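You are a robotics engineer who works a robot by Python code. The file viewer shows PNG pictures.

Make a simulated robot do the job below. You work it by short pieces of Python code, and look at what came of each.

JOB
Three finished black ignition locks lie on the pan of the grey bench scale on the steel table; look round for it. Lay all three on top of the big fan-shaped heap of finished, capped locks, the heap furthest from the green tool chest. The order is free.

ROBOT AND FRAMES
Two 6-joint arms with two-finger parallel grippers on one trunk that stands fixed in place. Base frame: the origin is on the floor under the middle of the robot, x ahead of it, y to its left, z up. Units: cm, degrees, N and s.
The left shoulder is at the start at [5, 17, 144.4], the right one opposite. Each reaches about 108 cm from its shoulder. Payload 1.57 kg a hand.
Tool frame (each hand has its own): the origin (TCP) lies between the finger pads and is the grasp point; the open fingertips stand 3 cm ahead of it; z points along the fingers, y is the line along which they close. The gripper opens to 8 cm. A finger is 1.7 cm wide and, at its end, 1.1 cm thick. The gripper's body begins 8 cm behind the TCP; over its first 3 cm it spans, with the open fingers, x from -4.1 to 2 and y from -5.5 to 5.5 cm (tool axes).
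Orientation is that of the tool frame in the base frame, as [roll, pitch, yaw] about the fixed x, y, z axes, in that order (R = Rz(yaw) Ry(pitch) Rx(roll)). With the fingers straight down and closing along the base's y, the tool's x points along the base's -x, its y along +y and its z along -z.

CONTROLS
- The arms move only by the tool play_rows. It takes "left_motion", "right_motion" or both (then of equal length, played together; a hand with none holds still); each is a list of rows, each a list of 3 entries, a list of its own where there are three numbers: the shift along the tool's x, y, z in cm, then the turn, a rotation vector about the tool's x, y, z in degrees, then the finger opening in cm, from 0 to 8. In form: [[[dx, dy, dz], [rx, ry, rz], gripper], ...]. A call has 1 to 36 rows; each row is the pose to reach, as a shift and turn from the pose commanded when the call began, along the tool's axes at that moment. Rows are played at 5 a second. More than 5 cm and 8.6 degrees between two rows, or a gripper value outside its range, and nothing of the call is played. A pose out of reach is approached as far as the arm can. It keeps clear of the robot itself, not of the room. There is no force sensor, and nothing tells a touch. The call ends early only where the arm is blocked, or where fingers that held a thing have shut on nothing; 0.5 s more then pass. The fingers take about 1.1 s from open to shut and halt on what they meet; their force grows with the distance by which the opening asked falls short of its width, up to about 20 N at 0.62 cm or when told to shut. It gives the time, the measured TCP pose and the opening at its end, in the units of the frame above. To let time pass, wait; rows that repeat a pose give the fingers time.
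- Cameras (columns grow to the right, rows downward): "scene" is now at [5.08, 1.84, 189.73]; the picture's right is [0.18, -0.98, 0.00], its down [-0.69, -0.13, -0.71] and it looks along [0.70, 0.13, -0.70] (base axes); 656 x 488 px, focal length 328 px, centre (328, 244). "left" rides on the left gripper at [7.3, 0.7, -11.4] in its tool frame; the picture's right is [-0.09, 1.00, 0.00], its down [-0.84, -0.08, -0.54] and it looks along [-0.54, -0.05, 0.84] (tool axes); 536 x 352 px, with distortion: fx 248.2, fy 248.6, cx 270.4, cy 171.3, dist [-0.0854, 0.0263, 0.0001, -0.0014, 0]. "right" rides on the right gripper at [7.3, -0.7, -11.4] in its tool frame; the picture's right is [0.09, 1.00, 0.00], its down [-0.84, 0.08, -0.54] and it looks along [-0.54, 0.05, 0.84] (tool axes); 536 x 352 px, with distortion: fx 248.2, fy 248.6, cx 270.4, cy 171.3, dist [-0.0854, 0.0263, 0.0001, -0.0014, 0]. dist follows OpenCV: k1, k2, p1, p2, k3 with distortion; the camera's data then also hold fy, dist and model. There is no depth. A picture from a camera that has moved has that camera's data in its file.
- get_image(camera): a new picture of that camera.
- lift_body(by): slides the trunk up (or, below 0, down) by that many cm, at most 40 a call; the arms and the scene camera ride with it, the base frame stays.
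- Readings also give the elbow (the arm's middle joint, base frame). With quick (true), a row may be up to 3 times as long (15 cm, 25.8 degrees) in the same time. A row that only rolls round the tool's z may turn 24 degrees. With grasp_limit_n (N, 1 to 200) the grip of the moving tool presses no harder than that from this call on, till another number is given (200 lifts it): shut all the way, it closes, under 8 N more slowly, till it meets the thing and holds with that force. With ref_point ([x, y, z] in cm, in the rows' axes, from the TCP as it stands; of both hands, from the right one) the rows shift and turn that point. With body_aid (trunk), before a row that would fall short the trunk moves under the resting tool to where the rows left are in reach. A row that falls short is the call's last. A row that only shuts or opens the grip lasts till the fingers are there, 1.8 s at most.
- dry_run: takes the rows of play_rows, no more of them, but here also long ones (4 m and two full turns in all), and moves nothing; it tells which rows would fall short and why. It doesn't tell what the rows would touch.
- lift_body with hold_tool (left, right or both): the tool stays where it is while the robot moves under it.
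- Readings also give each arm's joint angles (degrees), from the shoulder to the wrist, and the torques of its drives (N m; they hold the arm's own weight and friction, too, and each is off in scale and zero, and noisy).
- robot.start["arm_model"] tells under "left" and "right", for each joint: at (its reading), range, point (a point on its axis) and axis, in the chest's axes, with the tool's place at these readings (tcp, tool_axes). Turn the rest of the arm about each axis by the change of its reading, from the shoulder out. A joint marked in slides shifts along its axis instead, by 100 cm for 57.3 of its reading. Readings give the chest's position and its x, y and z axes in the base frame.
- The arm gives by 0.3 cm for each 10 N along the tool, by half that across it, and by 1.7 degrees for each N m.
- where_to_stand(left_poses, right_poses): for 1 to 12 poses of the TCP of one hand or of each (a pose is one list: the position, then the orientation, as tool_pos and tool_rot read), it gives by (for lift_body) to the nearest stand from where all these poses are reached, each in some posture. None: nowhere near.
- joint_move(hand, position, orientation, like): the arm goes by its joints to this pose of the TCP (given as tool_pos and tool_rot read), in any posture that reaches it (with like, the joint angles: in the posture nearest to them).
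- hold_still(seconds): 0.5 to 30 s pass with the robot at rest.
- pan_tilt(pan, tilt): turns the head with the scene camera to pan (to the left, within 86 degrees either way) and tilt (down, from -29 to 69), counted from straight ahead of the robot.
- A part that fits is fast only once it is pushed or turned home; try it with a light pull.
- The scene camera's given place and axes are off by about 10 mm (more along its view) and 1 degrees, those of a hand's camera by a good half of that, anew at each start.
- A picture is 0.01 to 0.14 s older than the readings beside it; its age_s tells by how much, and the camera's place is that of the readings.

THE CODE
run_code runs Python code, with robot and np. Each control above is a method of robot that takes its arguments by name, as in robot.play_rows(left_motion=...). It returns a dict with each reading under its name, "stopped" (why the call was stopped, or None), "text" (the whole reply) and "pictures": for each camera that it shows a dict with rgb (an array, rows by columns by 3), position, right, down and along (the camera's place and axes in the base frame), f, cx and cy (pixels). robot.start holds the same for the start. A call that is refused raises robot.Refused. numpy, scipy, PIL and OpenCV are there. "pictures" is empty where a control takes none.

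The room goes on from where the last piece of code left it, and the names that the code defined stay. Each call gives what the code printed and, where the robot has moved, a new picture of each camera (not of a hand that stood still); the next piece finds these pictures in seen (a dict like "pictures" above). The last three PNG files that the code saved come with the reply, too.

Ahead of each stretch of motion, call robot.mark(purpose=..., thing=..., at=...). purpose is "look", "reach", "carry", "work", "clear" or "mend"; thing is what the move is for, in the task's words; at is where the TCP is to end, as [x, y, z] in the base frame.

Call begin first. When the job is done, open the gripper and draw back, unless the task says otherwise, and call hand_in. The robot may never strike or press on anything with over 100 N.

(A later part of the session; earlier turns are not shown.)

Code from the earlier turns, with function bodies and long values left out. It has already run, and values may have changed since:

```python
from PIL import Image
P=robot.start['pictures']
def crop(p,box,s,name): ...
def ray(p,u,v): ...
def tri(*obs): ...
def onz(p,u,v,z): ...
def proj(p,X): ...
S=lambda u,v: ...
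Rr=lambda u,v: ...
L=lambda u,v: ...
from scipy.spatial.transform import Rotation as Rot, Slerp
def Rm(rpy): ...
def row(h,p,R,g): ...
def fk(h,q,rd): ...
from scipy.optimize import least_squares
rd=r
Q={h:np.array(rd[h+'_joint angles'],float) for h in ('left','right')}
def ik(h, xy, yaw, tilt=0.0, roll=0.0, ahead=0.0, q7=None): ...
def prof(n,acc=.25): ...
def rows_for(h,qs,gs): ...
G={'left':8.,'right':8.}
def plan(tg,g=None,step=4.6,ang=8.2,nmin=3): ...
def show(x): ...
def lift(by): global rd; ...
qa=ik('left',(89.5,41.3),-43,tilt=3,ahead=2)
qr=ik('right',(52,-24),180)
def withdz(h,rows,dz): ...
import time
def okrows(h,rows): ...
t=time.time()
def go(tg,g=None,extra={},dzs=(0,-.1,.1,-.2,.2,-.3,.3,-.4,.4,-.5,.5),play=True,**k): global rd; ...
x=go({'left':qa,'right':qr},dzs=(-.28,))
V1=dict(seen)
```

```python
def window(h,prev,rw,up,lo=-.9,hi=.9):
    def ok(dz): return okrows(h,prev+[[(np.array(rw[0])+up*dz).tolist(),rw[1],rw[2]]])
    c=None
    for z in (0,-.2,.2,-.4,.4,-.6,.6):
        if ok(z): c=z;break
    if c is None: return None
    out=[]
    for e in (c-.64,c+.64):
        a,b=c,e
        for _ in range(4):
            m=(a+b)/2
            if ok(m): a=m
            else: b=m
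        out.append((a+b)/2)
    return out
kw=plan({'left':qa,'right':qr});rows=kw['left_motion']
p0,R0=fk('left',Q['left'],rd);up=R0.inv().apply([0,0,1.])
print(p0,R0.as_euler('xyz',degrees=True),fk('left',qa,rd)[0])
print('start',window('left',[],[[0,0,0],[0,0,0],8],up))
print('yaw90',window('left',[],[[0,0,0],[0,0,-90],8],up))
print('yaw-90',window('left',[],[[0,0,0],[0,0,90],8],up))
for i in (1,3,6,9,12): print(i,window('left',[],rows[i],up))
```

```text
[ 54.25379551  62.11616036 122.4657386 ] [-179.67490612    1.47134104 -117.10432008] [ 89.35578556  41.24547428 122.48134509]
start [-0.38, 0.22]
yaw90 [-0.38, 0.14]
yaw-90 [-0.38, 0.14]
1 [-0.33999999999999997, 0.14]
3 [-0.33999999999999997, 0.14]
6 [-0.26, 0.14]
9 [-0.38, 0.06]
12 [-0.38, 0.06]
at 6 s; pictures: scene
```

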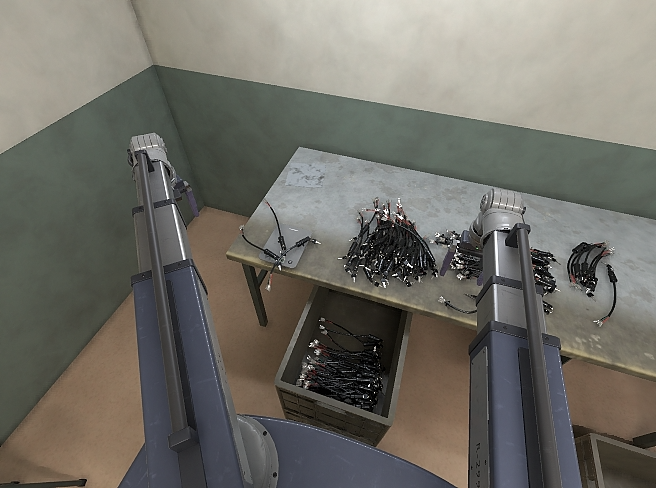

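```python
VW={'s0':(P['scene'],(180,210,5)),'r0':(P['right'],(386,60,6)),'l0':(P['left'],(190,180,6)),'l1':(V1['left'],(40,0,5)),'r1':(V1['right'],(416,95,6)),'s1':(V1['scene'],(220,185,5))}
OB={}
def add(name,cr=None,**k):
    for v,(a,b) in k.items():
        x0,y0,s=cr or VW[v][1];OB.setdefault(name,{})[v]=(x0+a/s-.5,y0+b/s-.5)
add('button',s0=(399,450),r0=(438,452),l0=(222,370),l1=(389,158),r1=(392,388),s1=(349,385))
add('logo',s0=(402,281),r0=(366,800),l1=(247,510),r1=(305,696),s1=(367,223))
add('Asl',s0=(305,518),r0=(642,285),l0=(292,255),l1=(618,155),r1=(592,240),s1=(257,445))
add('Csl',s0=(140,333),r0=(843,655),l0=(718,427),l1=(703,733),s1=(114,250))
add('Bsl',s0=(272,172),r0=(535,972),l1=(393,858),r1=(452,852),s1=(248,103))
add('spot',s0=(267,301),r0=(588,741),l0=(566,494),l1=(497,654),s1=(235,230))
add('Ace',s0=(425,357),r0=(368,650),l0=(255,487),l1=(255,298),r1=(315,565),s1=(385,300))
add('Bce',s0=(340,323),r0=(513,700),l0=(412,503),l1=(379,492),r1=(447,607),s1=(304,260))
add('Cce',s0=(260,405),r0=(707,520),l0=(445,388),l1=(565,430),r1=(640,453),s1=(226,330))
add('corner',s0=(62,432),l0=(755,262),s1=(32,340))
add('Ckeytip',s0=(352,494),r0=(553,341),l0=(243,303),l1=(517,127),r1=(503,289),s1=(303,426))
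add('Akeytip',s0=(548,340),r0=(104,714),l1=(45,205),r1=(60,620),s1=(504,292))
def corr(p,e):
    B=np.stack([p['right'],p['down'],p['along']],1);B2=B@Rot.from_rotvec(np.radians(e[3:])).as_matrix()
    q=dict(p);q['position']=p['position']+B@e[:3];q['right'],q['down'],q['along']=B2.T;return q
E={c:np.zeros(6) for c in 'srl'}
def cam(v): return corr(VW[v][0],E[v[0]])
def ba(verbose=True):
    global X
    names=[n for n in OB if len(OB[n])>1]
    X0=np.array([tri(*[(cam(v),*uv) for v,uv in OB[n].items()])[0] for n in names])
    sg={'s':np.array([.7,.7,1.2,.7,.7,.7]),'r':np.array([.4,.4,.6,.4,.4,.4]),'l':np.array([.4,.4,.6,.4,.4,.4])}
    def f(z):
        e=dict(zip('srl',z[:18].reshape(3,6)));Xs=z[18:].reshape(-1,3);res=[e[c]/sg[c] for c in 'srl']
        for v in VW:
            ids=[i for i,n in enumerate(names) if v in OB[n]]
            if ids: res.append(((proj(corr(VW[v][0],e[v[0]]),Xs[ids])-np.array([OB[names[i]][v] for i in ids]))/.6).ravel())
        return np.concatenate(res)
    s=least_squares(f,np.concatenate([E[c] for c in 'srl']+[X0.ravel()]),loss='soft_l1',f_scale=2)
    for c,e in zip('srl',s.x[:18].reshape(3,6)): E[c]=e
    X=dict(zip(names,s.x[18:].reshape(-1,3)));sd=np.sqrt(np.diag(np.linalg.inv(s.jac.T@s.jac)))
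    if verbose:
        print('rms px',np.sqrt(np.mean(s.fun[18:]**2))*.6,{c:E[c].round(2) for c in E})
        for i,n in enumerate(names): print(n,X[n].round(2),sd[18+3*i:21+3*i].round(2),round(max(np.linalg.norm(proj(cam(v),X[n])[0]-uv) for v,uv in OB[n].items()),1))
ba()
for n,(a,b) in dict(Akey=(108,312),Bkey=(387,372),Ckey=(505,312)).items(): print(n,onz(cam('l1'),40+a/5-.5,b/5-.5,X['button'][2]+1.2))
```

```text
rms px 0.34378018639328056 {'s': array([-0.21, -0.24,  0.87,  0.16,  0.92, -0.85]), 'r': array([ 0.11, -0.42, -0.35,  0.23, -0.71,  0.18]), 'l': array([-0.41,  0.24, -0.16,  0.36, -0.37, -0.29])}
button [78.73 41.53 79.24] [0.36 0.28 0.65] 0.6
logo [96.54 47.29 78.87] [0.5  0.31 0.72] 0.6
Asl [71.08 46.63 78.95] [0.32 0.26 0.65] 0.8
Csl [87.34 68.22 77.42] [0.47 0.29 0.8 ] 0.8
Bsl [108.37  64.48  77.33] [0.68 0.38 0.86] 1.0
spot [93.68 59.19 76.68] [0.51 0.29 0.78] 0.6
Ace [87.52 41.96 80.18] [0.41 0.29 0.67] 0.7
Bce [89.71 50.45 79.96] [0.44 0.28 0.7 ] 0.5
Cce [79.88 53.4  80.71] [0.38 0.26 0.69] 1.1
corner [76.56 70.53 75.99] [0.61 0.32 0.9 ] 1.0
Ckeytip [73.56 43.7  79.43] [0.33 0.27 0.64] 0.5
Akeytip [94.11 33.54 76.97] [0.47 0.32 0.68] 0.5
Akey [93.05 38.76 80.44]
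Bkey [84.82 47.23 80.44]
Ckey [78.64 48.45 80.44]
at 6 s; pictures: none, as the robot has not moved
```

```python
def jm(q,h='left',dzs=(-.12,0,-.25,.12,-.37)):
    global rd
    p,R=fk(h,q,rd)
    for dz in dzs:
        try:
            rd=robot.joint_move(hand=h,position=(p+[0,0,dz]).tolist(),orientation=R.as_euler('xyz',degrees=True).tolist(),like=[float(a) for a in q])
            Q[h]=np.array(rd[h+'_joint angles'],float);print('dz',dz,'aim',p.round(2),R.as_euler('xyz',degrees=True).round(1));show(rd);return rd
        except robot.Refused as e: print('refused',dz,e)
qa=ik('left',(89.8,40.6),-32,tilt=4,ahead=2);print(qa)
robot.mark(purpose='reach',thing='first ignition lock (top one on the scale)',at=[89.7,40.6,82.4])
x=jm(qa)
```

```text
[ 15.52849012   0.          13.27260471  13.27260471   0.
 -86.         132.54675947]
dz -0.12 aim [ 89.67  40.56 122.5 ] [-177.1   -2.7  -32. ]
None {'time': 8.9, 'left_tool_pos': [89.82, 40.57, 122.36], 'left_tool_rot': [-177.0, -2.6, -31.9], 'left_width': 7.99, 'left_joint angles': [15.5, 0.0, 13.6, 12.9, -0.1, -85.9, 132.5], 'left_joint torques': [-0.22, -0.03, -0.13, 0.15, -0.01, 0.0, 0.02], 'right_tool_pos': [60.64, -15.65, 122.32], 'chest position': [-0.01, -0.01, 144.41]}
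at 9 s; pictures: scene, left
```

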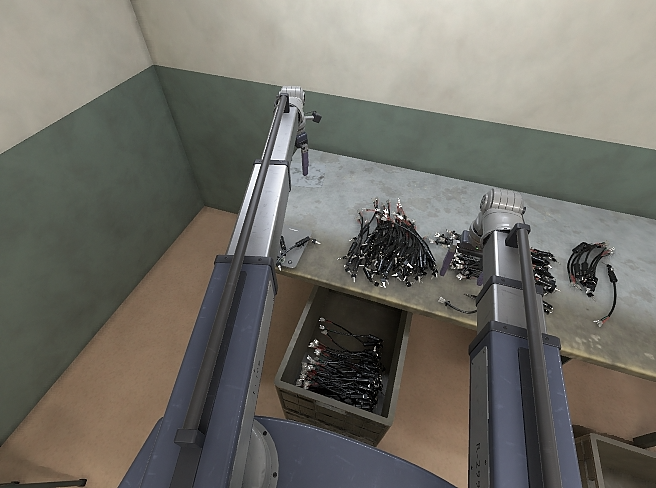

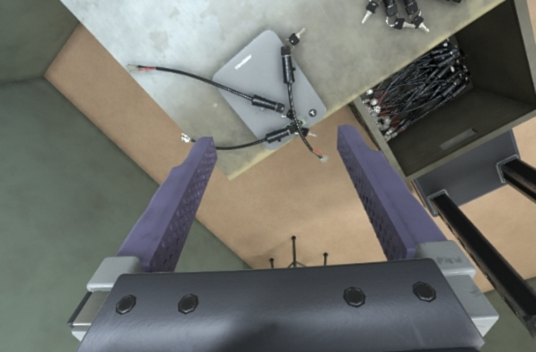

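```python
VW['l2']=(seen['left'],(120,10,5));RD={'l2':rd}
crop(seen['left'],(120,10,350,190),5,'a.png')
x=lift(-31)
p=robot.get_image(camera='left')['pictures']['left'];VW['l3']=(p,(150,0,4));RD['l3']=rd
crop(p,(150,0,450,270),4,'b.png')
```

```text
None {'time': 12.8, 'left_tool_pos': [89.6, 40.73, 91.22], 'left_tool_rot': [-176.9, -2.6, -32.1], 'left_width': 7.99, 'left_joint angles': [15.5, 0.0, 13.6, 12.9, -0.2, -85.9, 132.5], 'left_joint torques': [0.08, -0.05, -0.22, -0.07, 0.0, 0.12, 0.01], 'right_tool_pos': [60.67, -15.57, 91.35], 'chest position': [0.02, 0.09, 113.31]}
at 13 s; pictures: scene, right, left, a.png, b.png
```

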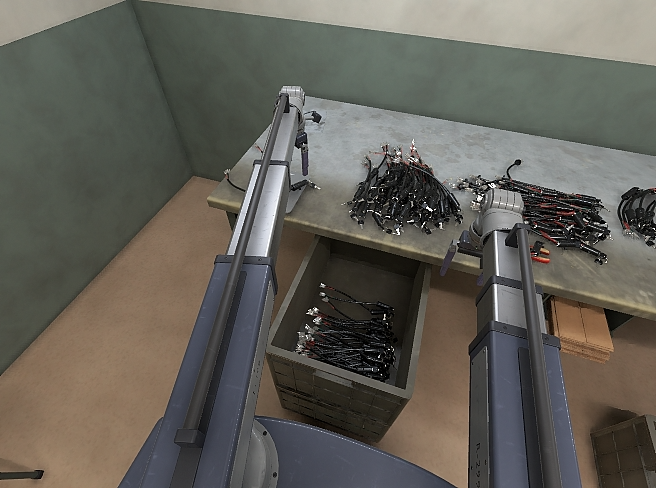

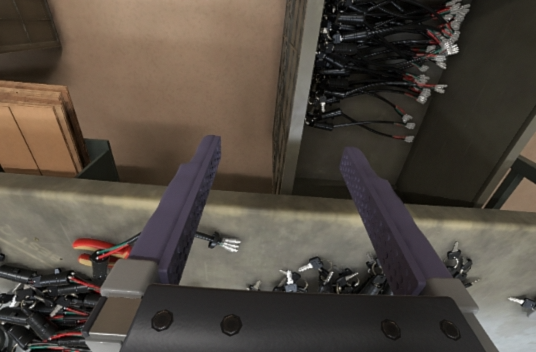

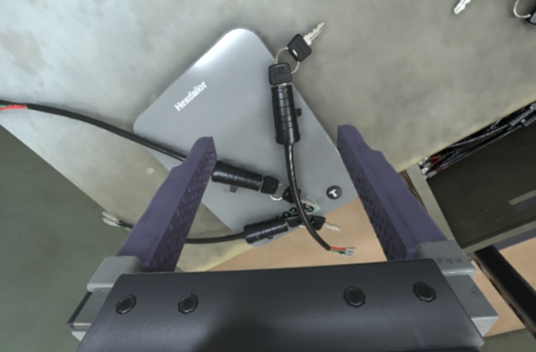

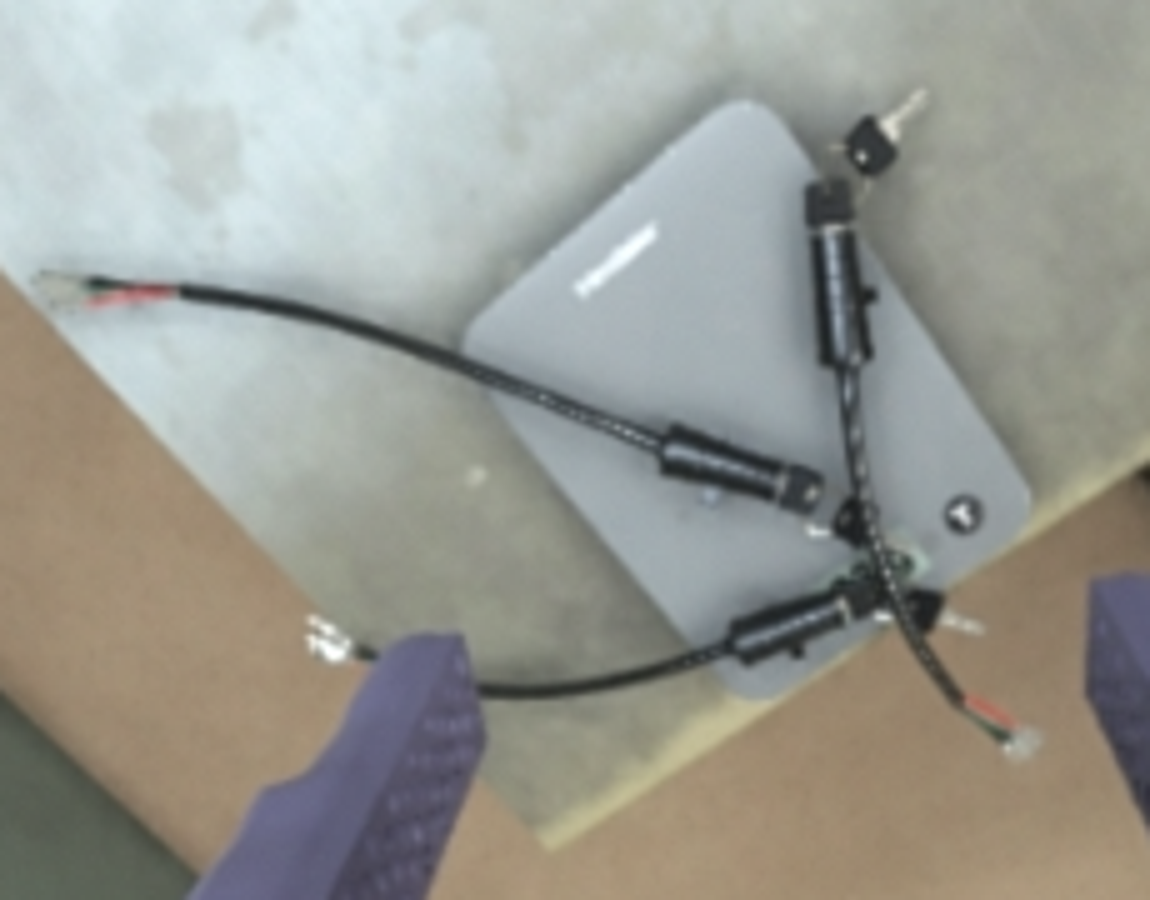

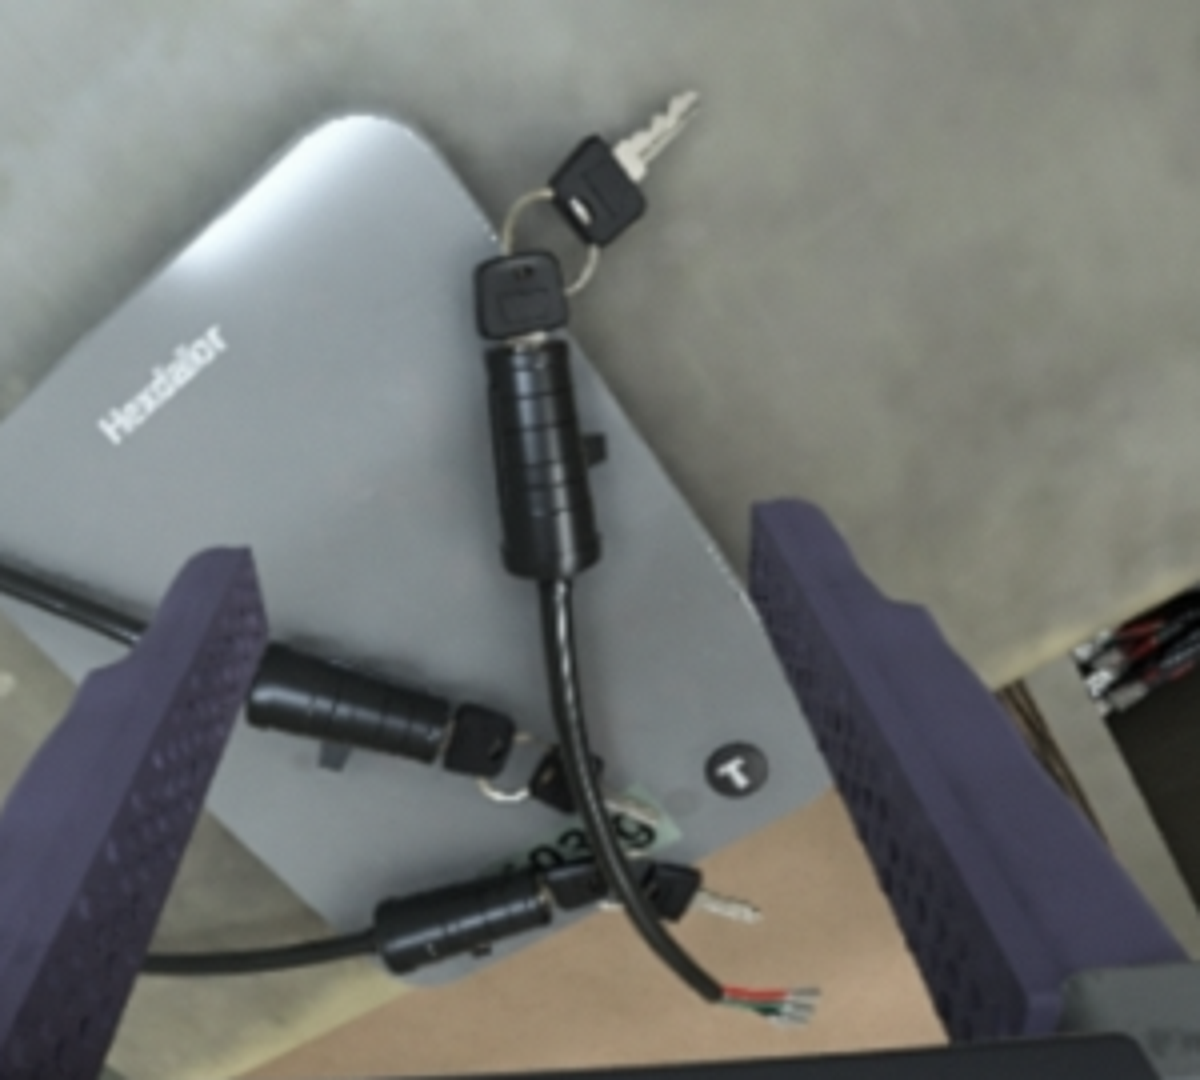

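```python
VW['s3']=(seen['scene'],(335,130,7));VW['r3']=(seen['right'],(0,0,1))
add('button',l2=(964,514),l3=(736,770))
add('logo',l2=(617,261),l3=(164,384))
add('Asl',l2=(960,700),l3=(722,993))
add('Bsl',l2=(180,291)); add('Bsl',cr=(0,0,1),l3=(27.5,106.5))
add('spot',l2=(475,475),l3=(5,683))
add('Ace',l2=(847,362),l3=(553,562))
add('Bce',l2=(666,448))
add('Cce',l2=(733,645),l3=(383,938))
add('corner',l2=(548,850))
add('Ckeytip',l2=(985,630),l3=(762,914))
add('Akeytip',l2=(925,91),l3=(697,92))
add('Ake',l2=(832,228),l3=(526,343),l1=(125,310))
add('Bke',l2=(782,483),l3=(445,732),l1=(387,372))
add('Cke',l2=(842,604),l3=(545,893),l1=(505,312))
add('Apin',l2=(871,296),l3=(596,449),l1=(196,269),r0=(296,660),r1=(245,574))
add('Bpin',l2=(710,494),l3=(334,757),r0=(544,644),r1=(484,562))
add('Cpin',l2=(797,651),l3=(483,949),l1=(565,362),r0=(668,467),r1=(607,404))
ba()
def toolpt(rd_,v): return np.array(rd_['left_tool_pos'])+Rm(rd_['left_tool_rot']).apply(v)
for v in ([.85,-4,3],[.85,4,3],[-.85,-4,3],[-.85,4,3]):
    print(v,((proj(cam('l3'),toolpt(rd,v))[0]+.5-[150,0])*4).round(),((proj(VW['l3'][0],toolpt(rd,v))[0]+.5-[150,0])*4).round())
zc=X['Ace'][2]
for a,b in [((486,350),(568,345)),((502,550),(600,540))]:
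    A_,B_=[onz(cam('l3'),150+u/4-.5,v/4-.5,zc) for u,v in (a,b)];print(np.linalg.norm(A_-B_),(A_+B_)/2)
crop(VW['s3'][0],(335,130,475,245),7,'a.png')
crop(V1['scene'],(335,190,445,295),8,'b.png')
crop(V1['right'],(245,135,405,295),6,'c.png')
```

```text
rms px 0.4578596772162237 {'s': array([-0.05, -0.42,  0.43,  0.16,  0.87, -0.76]), 'r': array([-0.09, -0.36, -0.37,  0.18, -0.33,  0.22]), 'l': array([-0.31,  0.1 , -0.48,  0.1 , -0.62, -0.16])}
button [78.55 41.46 79.83] [0.09 0.07 0.44] 0.9
logo [96.19 47.1  79.63] [0.09 0.09 0.45] 0.9
Asl [70.83 46.49 79.71] [0.09 0.07 0.44] 1.1
Csl [86.97 67.89 78.33] [0.16 0.14 0.48] 0.5
Bsl [107.36  63.84  78.68] [0.11 0.15 0.46] 1.4
spot [93.   58.88 77.9 ] [0.08 0.1  0.45] 1.4
Ace [87.22 41.79 80.88] [0.09 0.08 0.44] 0.9
Bce [89.18 50.18 80.89] [0.12 0.1  0.45] 1.0
Cce [79.91 53.39 81.07] [0.08 0.08 0.44] 1.9
corner [75.56 70.   77.71] [0.15 0.15 0.52] 1.2
Ckeytip [73.39 43.58 80.01] [0.09 0.07 0.44] 0.9
Akeytip [93.64 33.3  77.81] [0.11 0.09 0.45] 1.4
Ake [91.9  39.14 81.34] [0.1  0.08 0.46] 0.4
Bke [84.8  47.07 80.81] [0.1  0.08 0.45] 0.4
Cke [78.56 48.22 80.79] [0.1  0.08 0.45] 0.5
Apin [88.72 39.47 80.07] [0.1  0.08 0.44] 0.7
Bpin [86.21 49.81 81.34] [0.09 0.12 0.45] 1.2
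Cpin [77.86 51.1  80.85] [0.09 0.08 0.44] 1.3
[0.85, -4, 3] [265. 562.] [228. 563.]
[0.85, 4, 3] [748. 523.] [725. 522.]
[-0.85, -4, 3] [285. 649.] [250. 653.]
[-0.85, 4, 3] [744. 614.] [721. 616.]
1.822361105818491 [91.755 39.255 80.88 ]
2.3952035404115426 [87.615 41.565 80.88 ]
at 13 s; pictures: a.png, b.png, c.png
```

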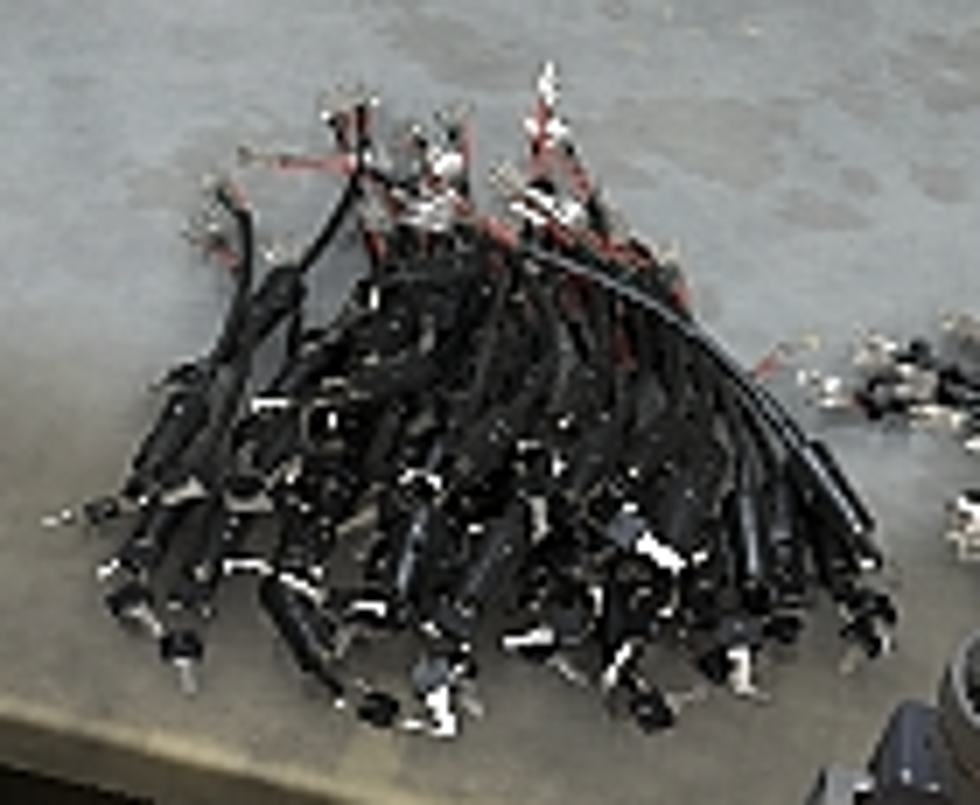

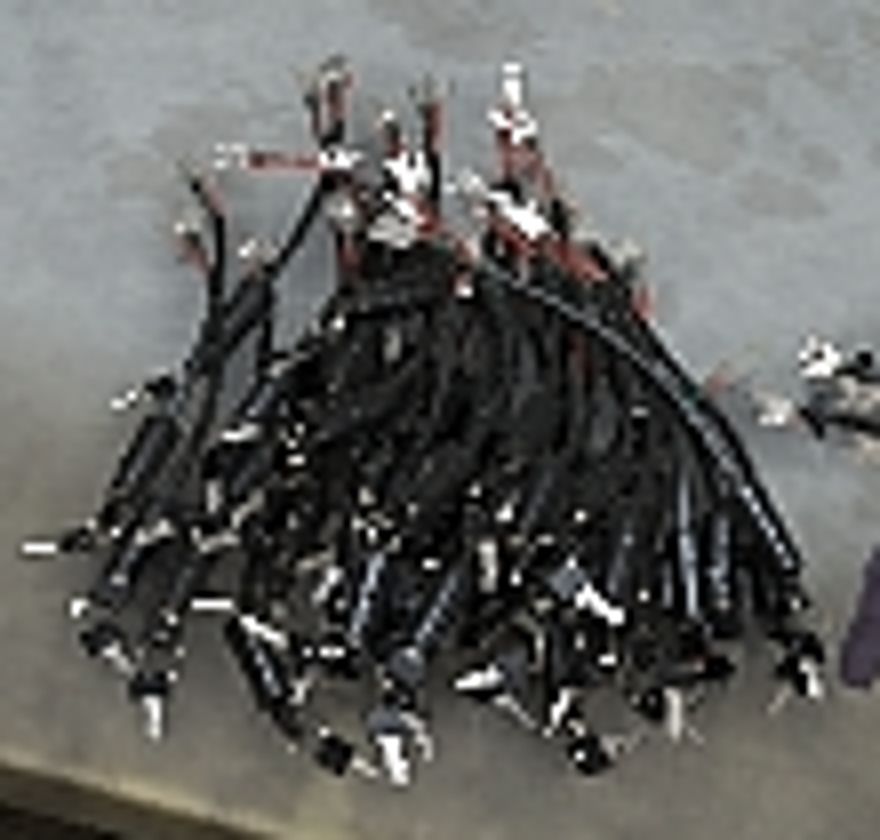

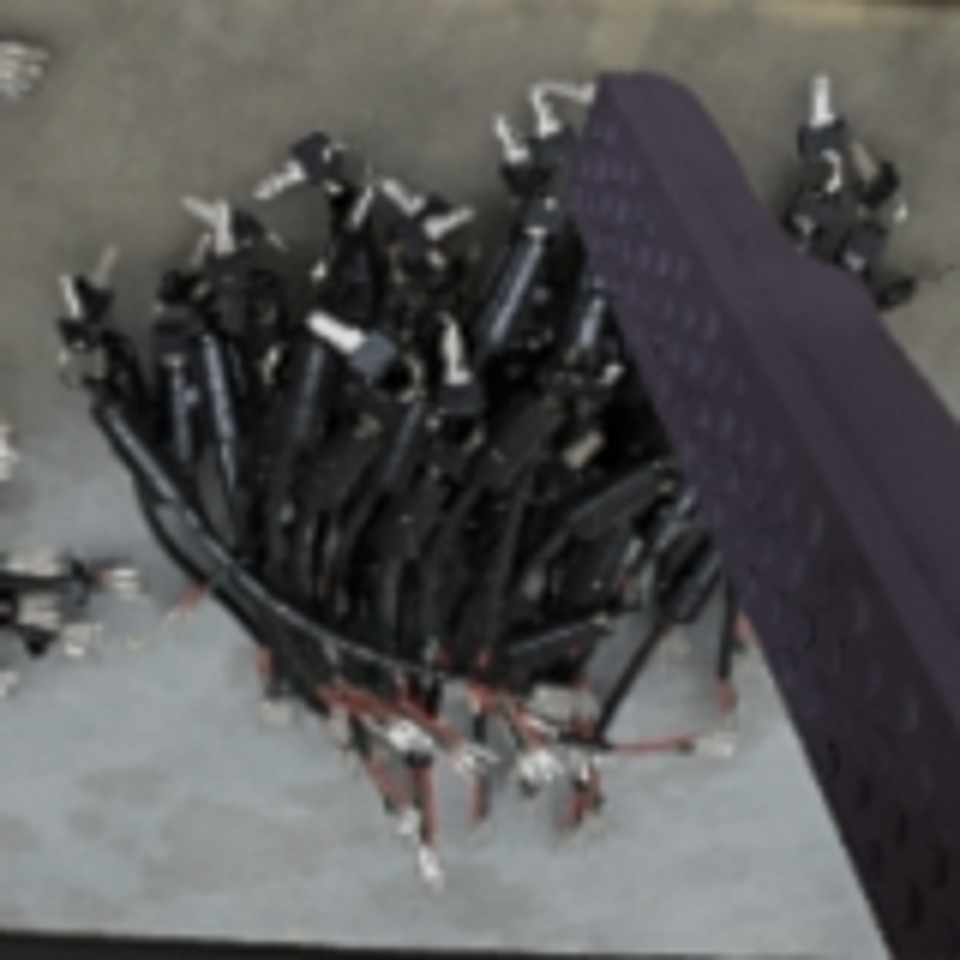

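```python
def aim(xy,yaw,tilt=0.,roll=0.,ahead=2.):
    # ik with the present model-to-reading offset removed
    q=np.array(rd['left_joint angles'],float);off=np.array(rd['left_tool_pos'])-fk('left',q,rd)[0]
    return ik('left',np.array(xy)-.5*off[:2],yaw,tilt,roll,ahead)
dA=(X['Ake']-X['Ace'])[:2];dA/=np.linalg.norm(dA);gA=X['Ace'][:2]+1.15*dA;yA=np.degrees(np.arctan2(dA[1],dA[0]))
Q['left']=np.array(rd['left_joint angles'],float)
q=aim(gA,yA,tilt=1.5);print(gA,yA,q)
robot.mark(purpose='reach',thing='first ignition lock (top one on the scale)',at=[float(gA[0]),float(gA[1]),82.8])
x=go({'left':q},{'left':5.0})
p=robot.get_image(camera='left')['pictures']['left'];VW['l4']=(p,(150,0,4));RD['l4']=rd
crop(p,(150,0,450,270),4,'a.png')
im=np.vstack([np.asarray(VW[v][0]['rgb'])[110:180,190:370] for v in ('l3','l4')])
Image.fromarray(im.astype(np.uint8)).resize((180*7,140*7),Image.BICUBIC).save('b.png')
```

```text
[88.22247629 41.21986514] -29.534354691623413 [ 16.16630801   0.          13.18565605  13.18565605   0.
 -88.5        134.30919966]
dz 0 rows 3
None {'time': 13.8, 'left_tool_pos': [88.14, 41.24, 91.39], 'left_tool_rot': [-179.1, -1.1, -29.2], 'left_width': 5.01, 'left_joint angles': [16.2, 0.0, 13.5, 12.9, 0.1, -88.6, 134.4], 'left_joint torques': [0.17, -0.04, 0.0, 0.21, -0.01, 0.0, -0.03], 'right_tool_pos': [60.66, -15.57, 91.39], 'chest position': [0.02, 0.09, 113.34]}
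at 14 s; pictures: scene, left, a.png, b.png
```

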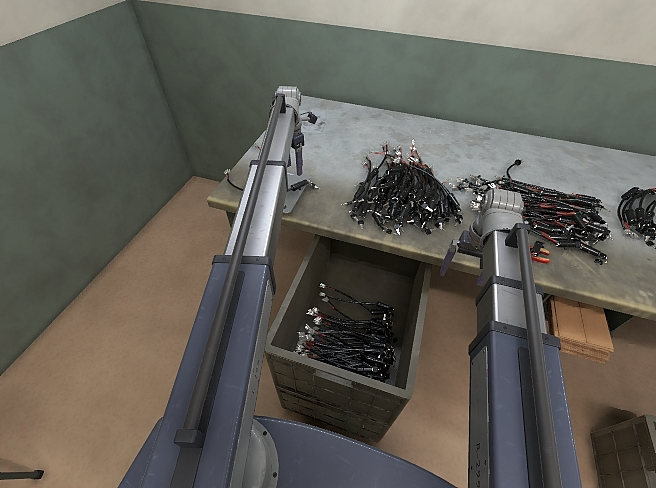

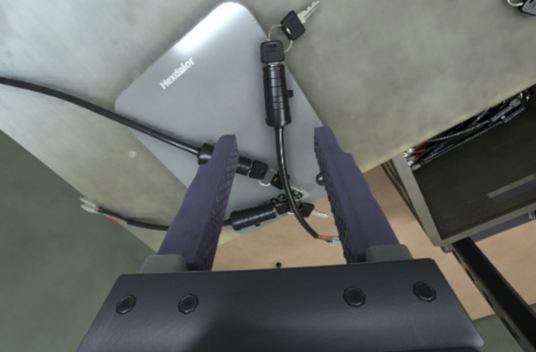

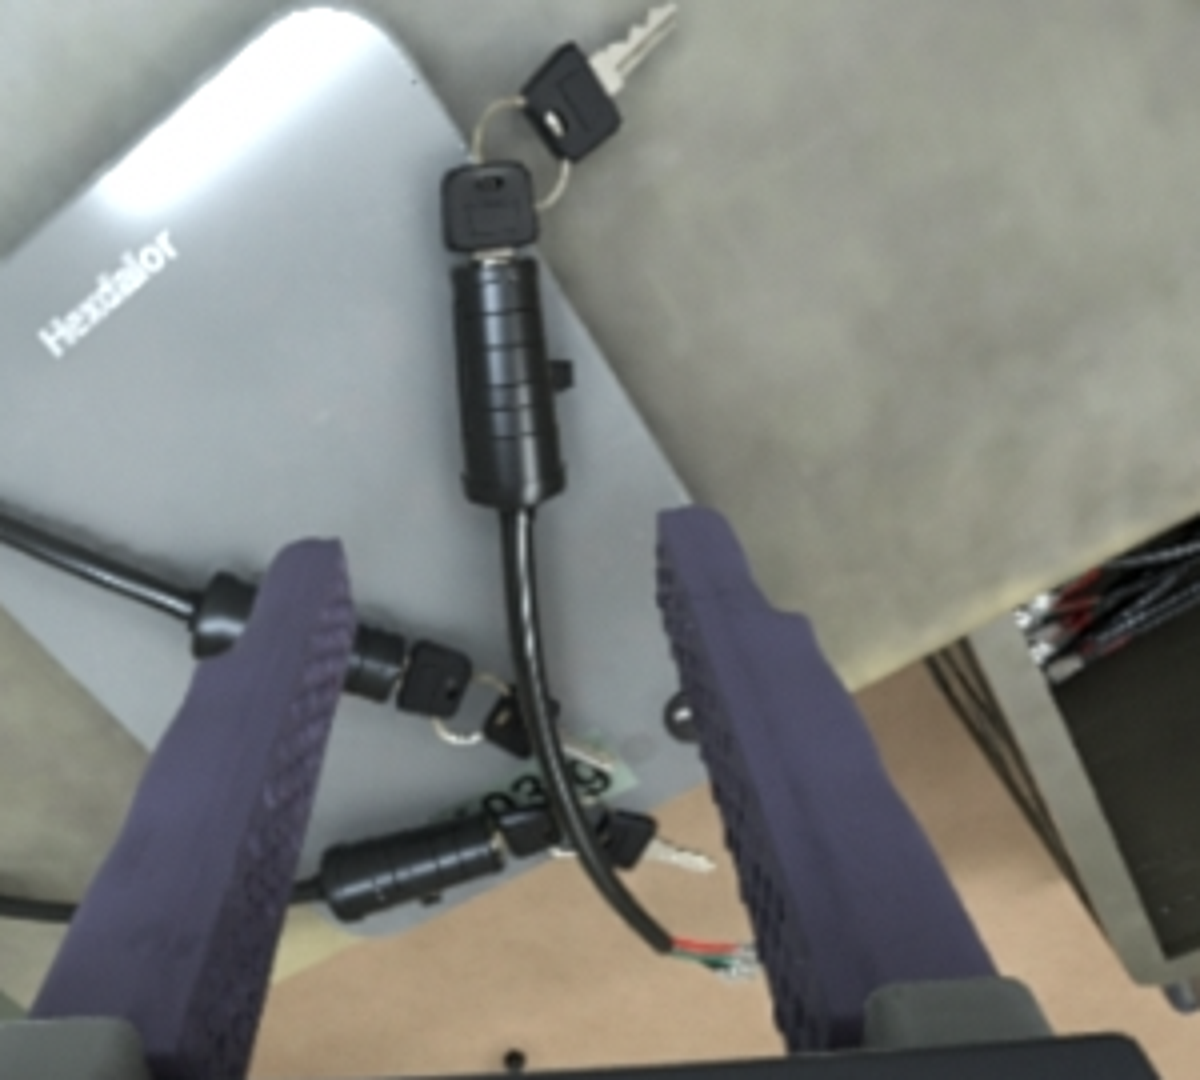

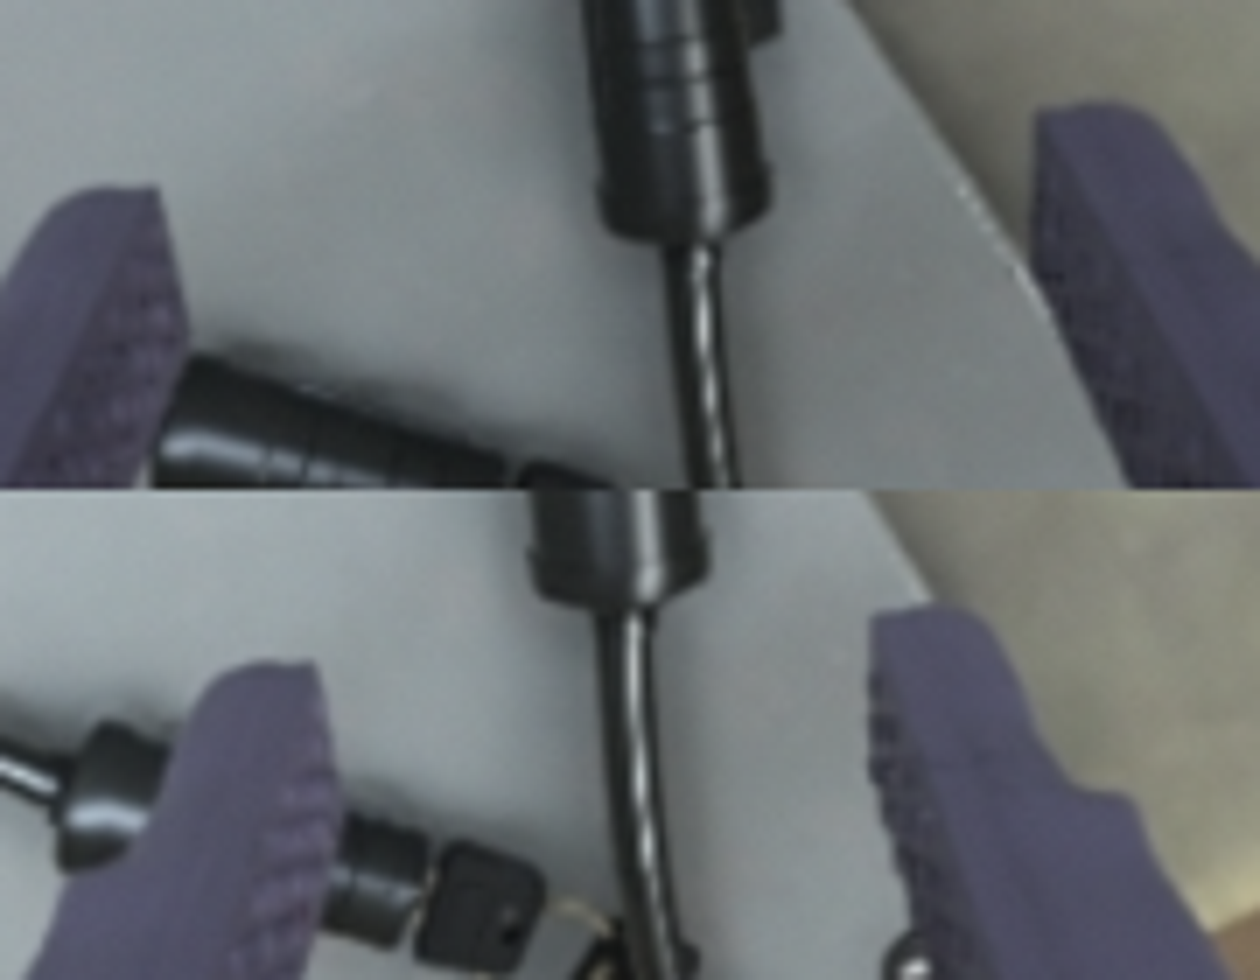

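```python
add('logo',l4=(109,294));add('Asl',l4=(672,946));add('Ace',l4=(516,492));add('Bce',l4=(205,613));add('Cce',l4=(332,885))
add('Ckeytip',l4=(716,866));add('Akeytip',l4=(675,4));add('Ake',l4=(493,259));add('Bke',l4=(400,670));add('Cke',l4=(497,840));add('Apin',l4=(562,374));add('Cpin',l4=(433,897))
FT=[('l3',-1,158,187),('l3',1,1037,110),('l4',-1,315,171),('l4',1,872,125)]
# heap points
c_s3=(335,130,7);c_s1=(335,190,8);c_r1=(245,135,6);c_r0=(200,100,6)
def addh(n,s3=None,s1=None,r1=None,r0=None):
    for v,c,uv in (('s3',c_s3,s3),('s1',c_s1,s1),('r1',c_r1,r1),('r0',c_r0,r0)):
        if uv: add(n,cr=c,**{v:uv})
addh('h_keyhead1',(625,527),(570,578),(373,355),(430,428))
addh('h_keytip1',(682,566),(622,618),(310,318),(362,392))
addh('h_key2',(540,512),(487,563),(455,355),(523,435))
addh('h_key3',(357,520),(325,580),(585,447),(668,535))
addh('h_key4head',(432,672),(393,725),(527,175),(592,237))
addh('h_key5',(528,638),(480,680),(450,222),(515,290))
addh('h_key6',(270,402),(238,435),None,(828,545))
addh('h_far',(547,75),(513,75),(431,868),(539,1002))
addh('h_conn',(535,207),(520,215),(408,738),(510,860))
addh('h_connL',(250,156),(230,156),(712,744),(838,872))
addh('h_red',(515,243),(472,258),(470,688),(565,803))
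addh('h_tipL',(188,690),(154,735),(821,77),(905,130))
addh('h_body',(410,560),(368,605),(595,305),(668,365))
def ba(verbose=True,only=None):
    global X
    names=[n for n in OB if len(OB[n])>1]
    X0=np.array([tri(*[(cam(v),*uv) for v,uv in OB[n].items()])[0] for n in names])
    sg={'s':np.array([.7,.7,1.2,.7,.7,.7]),'r':np.array([.4,.4,.6,.4,.4,.4]),'l':np.array([.4,.4,.6,.4,.4,.4])}
    def f(z):
        e=dict(zip('srl',z[:18].reshape(3,6)));Xs=z[21:].reshape(-1,3);ft=z[18:21];res=[e[c]/sg[c] for c in 'srl']+[ft/[.15,.1,.1]]
        for v,sgn,a,b in FT:
            res.append((proj(corr(VW[v][0],e['l']),toolpt(RD[v],[.85+ft[0],sgn*(RD[v]['left_width']/2+ft[1]),2.95+ft[2]]))[0]-[190+a/7-.5,110+b/7-.5])/.4)
        for v in VW:
            ids=[i for i,n in enumerate(names) if v in OB[n]]
            if ids: res.append(((proj(corr(VW[v][0],e[v[0]]),Xs[ids])-np.array([OB[names[i]][v] for i in ids]))/.6).ravel())
        return np.concatenate(res)
    s=least_squares(f,np.concatenate([E[c] for c in 'srl']+[np.zeros(3),X0.ravel()]),loss='soft_l1',f_scale=2)
    for c,e in zip('srl',s.x[:18].reshape(3,6)): E[c]=e
    X=dict(zip(names,s.x[21:].reshape(-1,3)));sd=np.sqrt(np.diag(np.linalg.inv(s.jac.T@s.jac)))
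    if verbose:
        print('rms px',np.sqrt(np.mean(s.fun[29:]**2))*.6,{c:E[c].round(2) for c in E},s.x[18:21].round(2),s.fun[21:29].round(1))
        for i,n in enumerate(names):
            if only is None or n.startswith(only): print(n,X[n].round(2),sd[21+3*i:24+3*i].round(2),round(max(np.linalg.norm(proj(cam(v),X[n])[0]-uv) for v,uv in OB[n].items()),1))
ba()
```

```text
rms px 0.9671372370088718 {'s': array([ 0.46, -0.32,  0.82,  0.13,  0.66, -0.56]), 'r': array([ 0.01, -0.62, -0.32,  0.22, -0.36,  0.41]), 'l': array([-0.22,  0.15, -0.33,  0.16, -0.71, -0.04])} [ 0.29  0.06 -0.02] [ 0.4 -0.9 -0.9  0.2 -0.2  1.2  0.9 -0.2]
button [78.47 41.48 79.76] [0.07 0.06 0.22] 0.8
logo [96.12 47.08 79.53] [0.07 0.06 0.24] 0.9
Asl [70.77 46.52 79.66] [0.07 0.06 0.21] 1.0
Csl [86.92 67.85 78.3 ] [0.16 0.14 0.28] 0.5
Bsl [107.31  63.79  78.58] [0.1  0.14 0.25] 1.4
spot [92.94 58.85 77.82] [0.08 0.09 0.24] 1.3
Ace [87.13 41.78 80.81] [0.07 0.05 0.22] 1.0
Bce [89.02 50.13 80.9 ] [0.07 0.06 0.22] 1.1
Cce [79.89 53.39 80.95] [0.06 0.07 0.22] 2.2
corner [75.57 69.96 77.67] [0.15 0.15 0.34] 1.3
Ckeytip [73.32 43.61 79.95] [0.07 0.06 0.21] 0.9
Akeytip [93.52 33.27 77.75] [0.08 0.05 0.25] 1.6
Ake [91.79 39.15 81.28] [0.07 0.05 0.26] 0.5
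Bke [84.72 47.08 80.72] [0.07 0.06 0.23] 0.5
Cke [78.49 48.25 80.71] [0.08 0.07 0.23] 0.6
Apin [88.63 39.46 79.96] [0.07 0.05 0.23] 0.7
Bpin [86.13 49.8  81.25] [0.08 0.11 0.26] 1.2
Cpin [77.78 51.13 80.79] [0.07 0.07 0.22] 1.3
h_keyhead1 [89.93 -3.92 84.25] [0.44 0.18 0.59] 0.5
h_keytip1 [88.72 -6.74 83.75] [0.45 0.18 0.6 ] 0.8
h_key2 [ 9.059e+01 -6.000e-02  8.318e+01] [0.44 0.18 0.59] 0.8
h_key3 [102.57   9.67  72.44] [1.   0.25 1.29] 12.9
h_key4head [84.29  2.71 77.57] [0.36 0.2  0.6 ] 1.8
h_key5 [85.58 -0.86 80.2 ] [0.37 0.18 0.57] 0.5
h_key6 [96.06 14.14 81.81] [0.53 0.24 0.64] 0.2
h_far [125.22   5.12  84.55] [1.03 0.26 0.77] 1.0
h_conn [118.25   3.06  80.97] [1.06 0.3  0.92] 2.5
h_connL [117.28  19.98  81.35] [0.69 0.31 0.61] 0.5
h_red [110.98   4.54  83.59] [0.73 0.23 0.67] 0.6
h_tipL [77.8  13.6  79.35] [0.25 0.21 0.46] 0.4
h_body [87.54  5.47 82.01] [0.39 0.2  0.59] 1.8
at 14 s; pictures: none, as the robot has not moved
```

```python
del OB['h_key3']
x=lift(-8.3)
p=robot.get_image(camera='left')['pictures']['left']
crop(p,(150,0,450,270),4,'a.png')
```

```text
None {'time': 15.3, 'left_tool_pos': [88.14, 41.26, 83.04], 'left_tool_rot': [-179.2, -1.0, -29.5], 'left_width': 5.01, 'left_joint angles': [16.2, 0.0, 13.5, 12.9, 0.1, -88.6, 134.4], 'left_joint torques': [0.13, -0.05, -0.19, 0.01, 0.01, 0.05, 0.01], 'right_tool_pos': [60.52, -15.57, 83.1], 'chest position': [0.03, 0.02, 105.08]}
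at 15 s; pictures: scene, right, left, a.png
```

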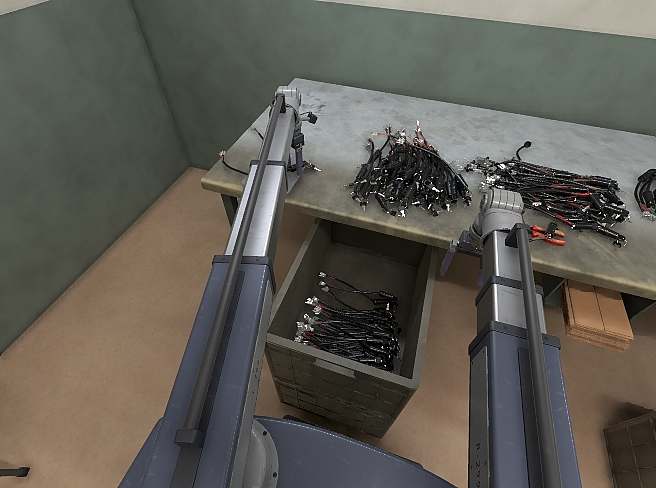

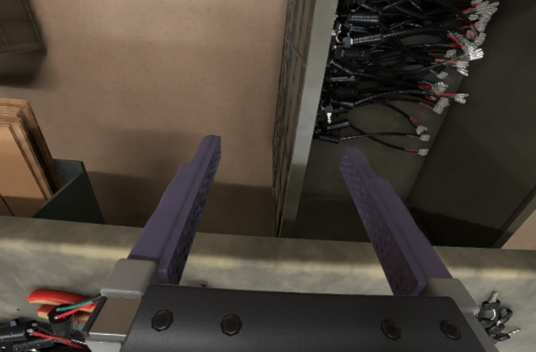

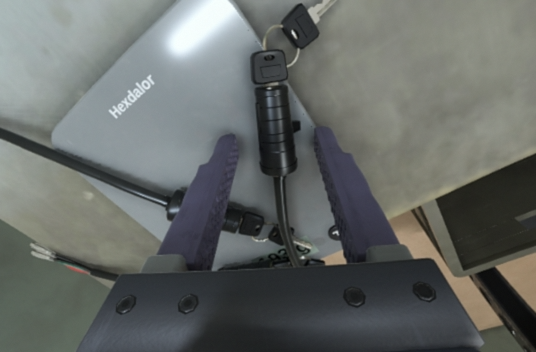

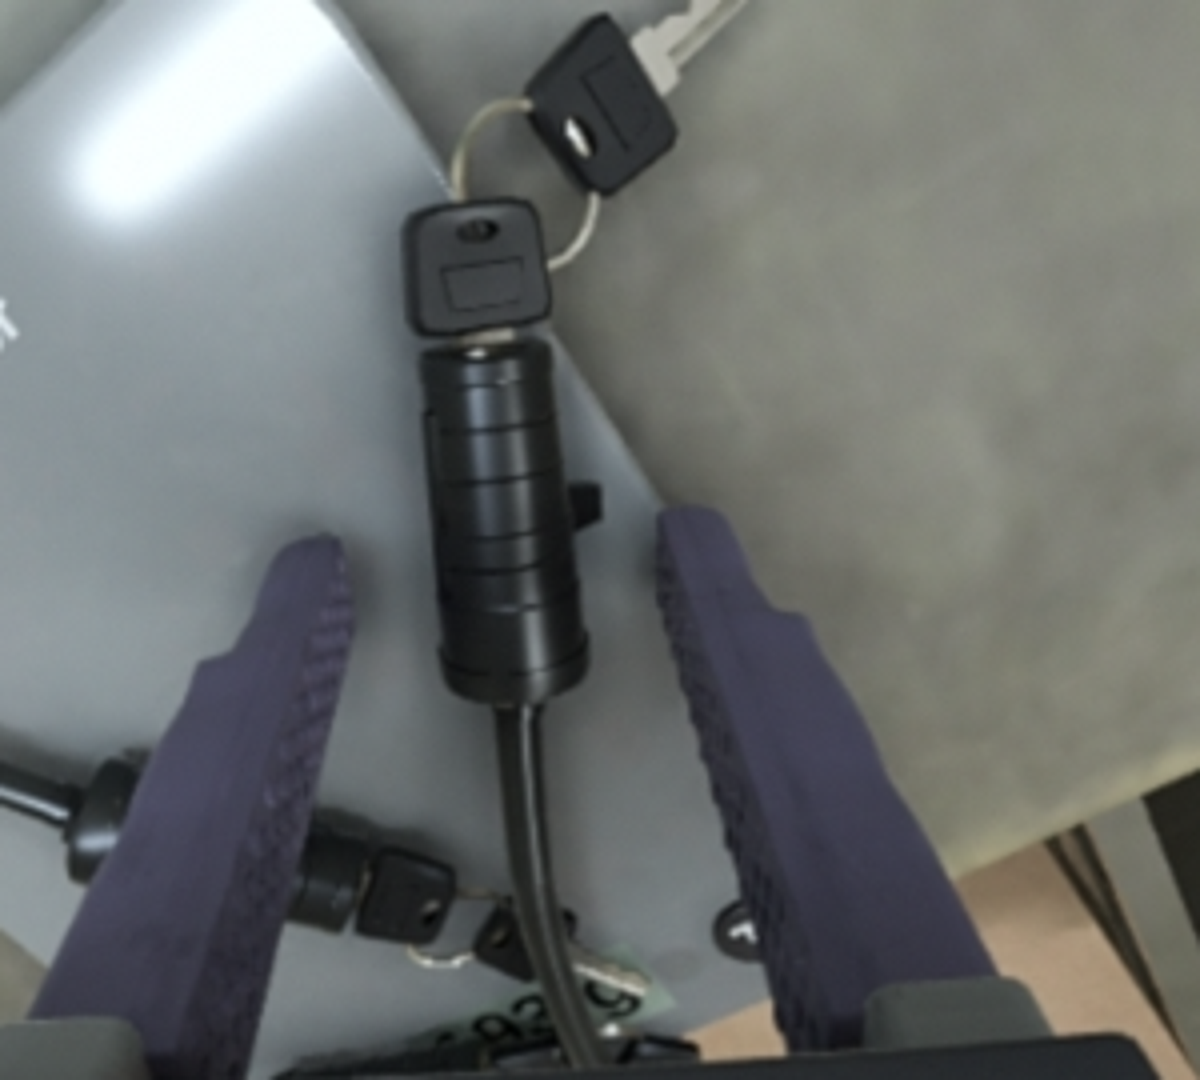

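```python
VW['s5']=(seen['scene'],(335,110,7));VW['l5']=(seen['left'],(150,0,4));RD['l5']=rd
def grip(g,**k):
    global rd
    rd=robot.play_rows(left_motion=[[[0,0,0],[0,0,0],float(g)]],**k);G['left']=float(g);show(rd);return rd
x=grip(0)
if 1.7<rd['left_width']<3.2:
    robot.mark(purpose='carry',thing='first ignition lock to the fan-shaped heap',at=[98,0,88])
    x=lift(14)
p=robot.get_image(camera='left')['pictures']['left']
crop(p,(150,0,450,270),4,'a.png')
crop(robot.get_image(camera='scene')['pictures']['scene'],(200,100,480,260),4,'b.png')
```

```text
None {'time': 16.4, 'left_tool_pos': [88.28, 41.15, 83.07], 'left_tool_rot': [-179.3, -1.0, -29.5], 'left_width': 2.22, 'left_joint angles': [16.3, 0.0, 13.5, 12.9, 0.2, -88.7, 134.4], 'left_joint torques': [0.1, -0.05, -0.23, -0.06, 0.0, 0.02, 0.01], 'right_tool_pos': [60.53, -15.58, 83.05], 'chest position': [0.04, 0.02, 105.03]}
None {'time': 18.4, 'left_tool_pos': [88.34, 41.23, 97.09], 'left_tool_rot': [-179.3, -1.0, -29.5], 'left_width': 2.22, 'left_joint angles': [16.2, 0.0, 13.5, 12.9, 0.2, -88.7, 134.4], 'left_joint torques': [0.17, -0.05, 0.29, 0.4, -0.01, 0.01, 0.0], 'right_tool_pos': [60.55, -15.54, 97.11], 'chest position': [0.02, 0.0, 119.17]}
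at 20 s; pictures: scene, right, left, a.png, b.png
```

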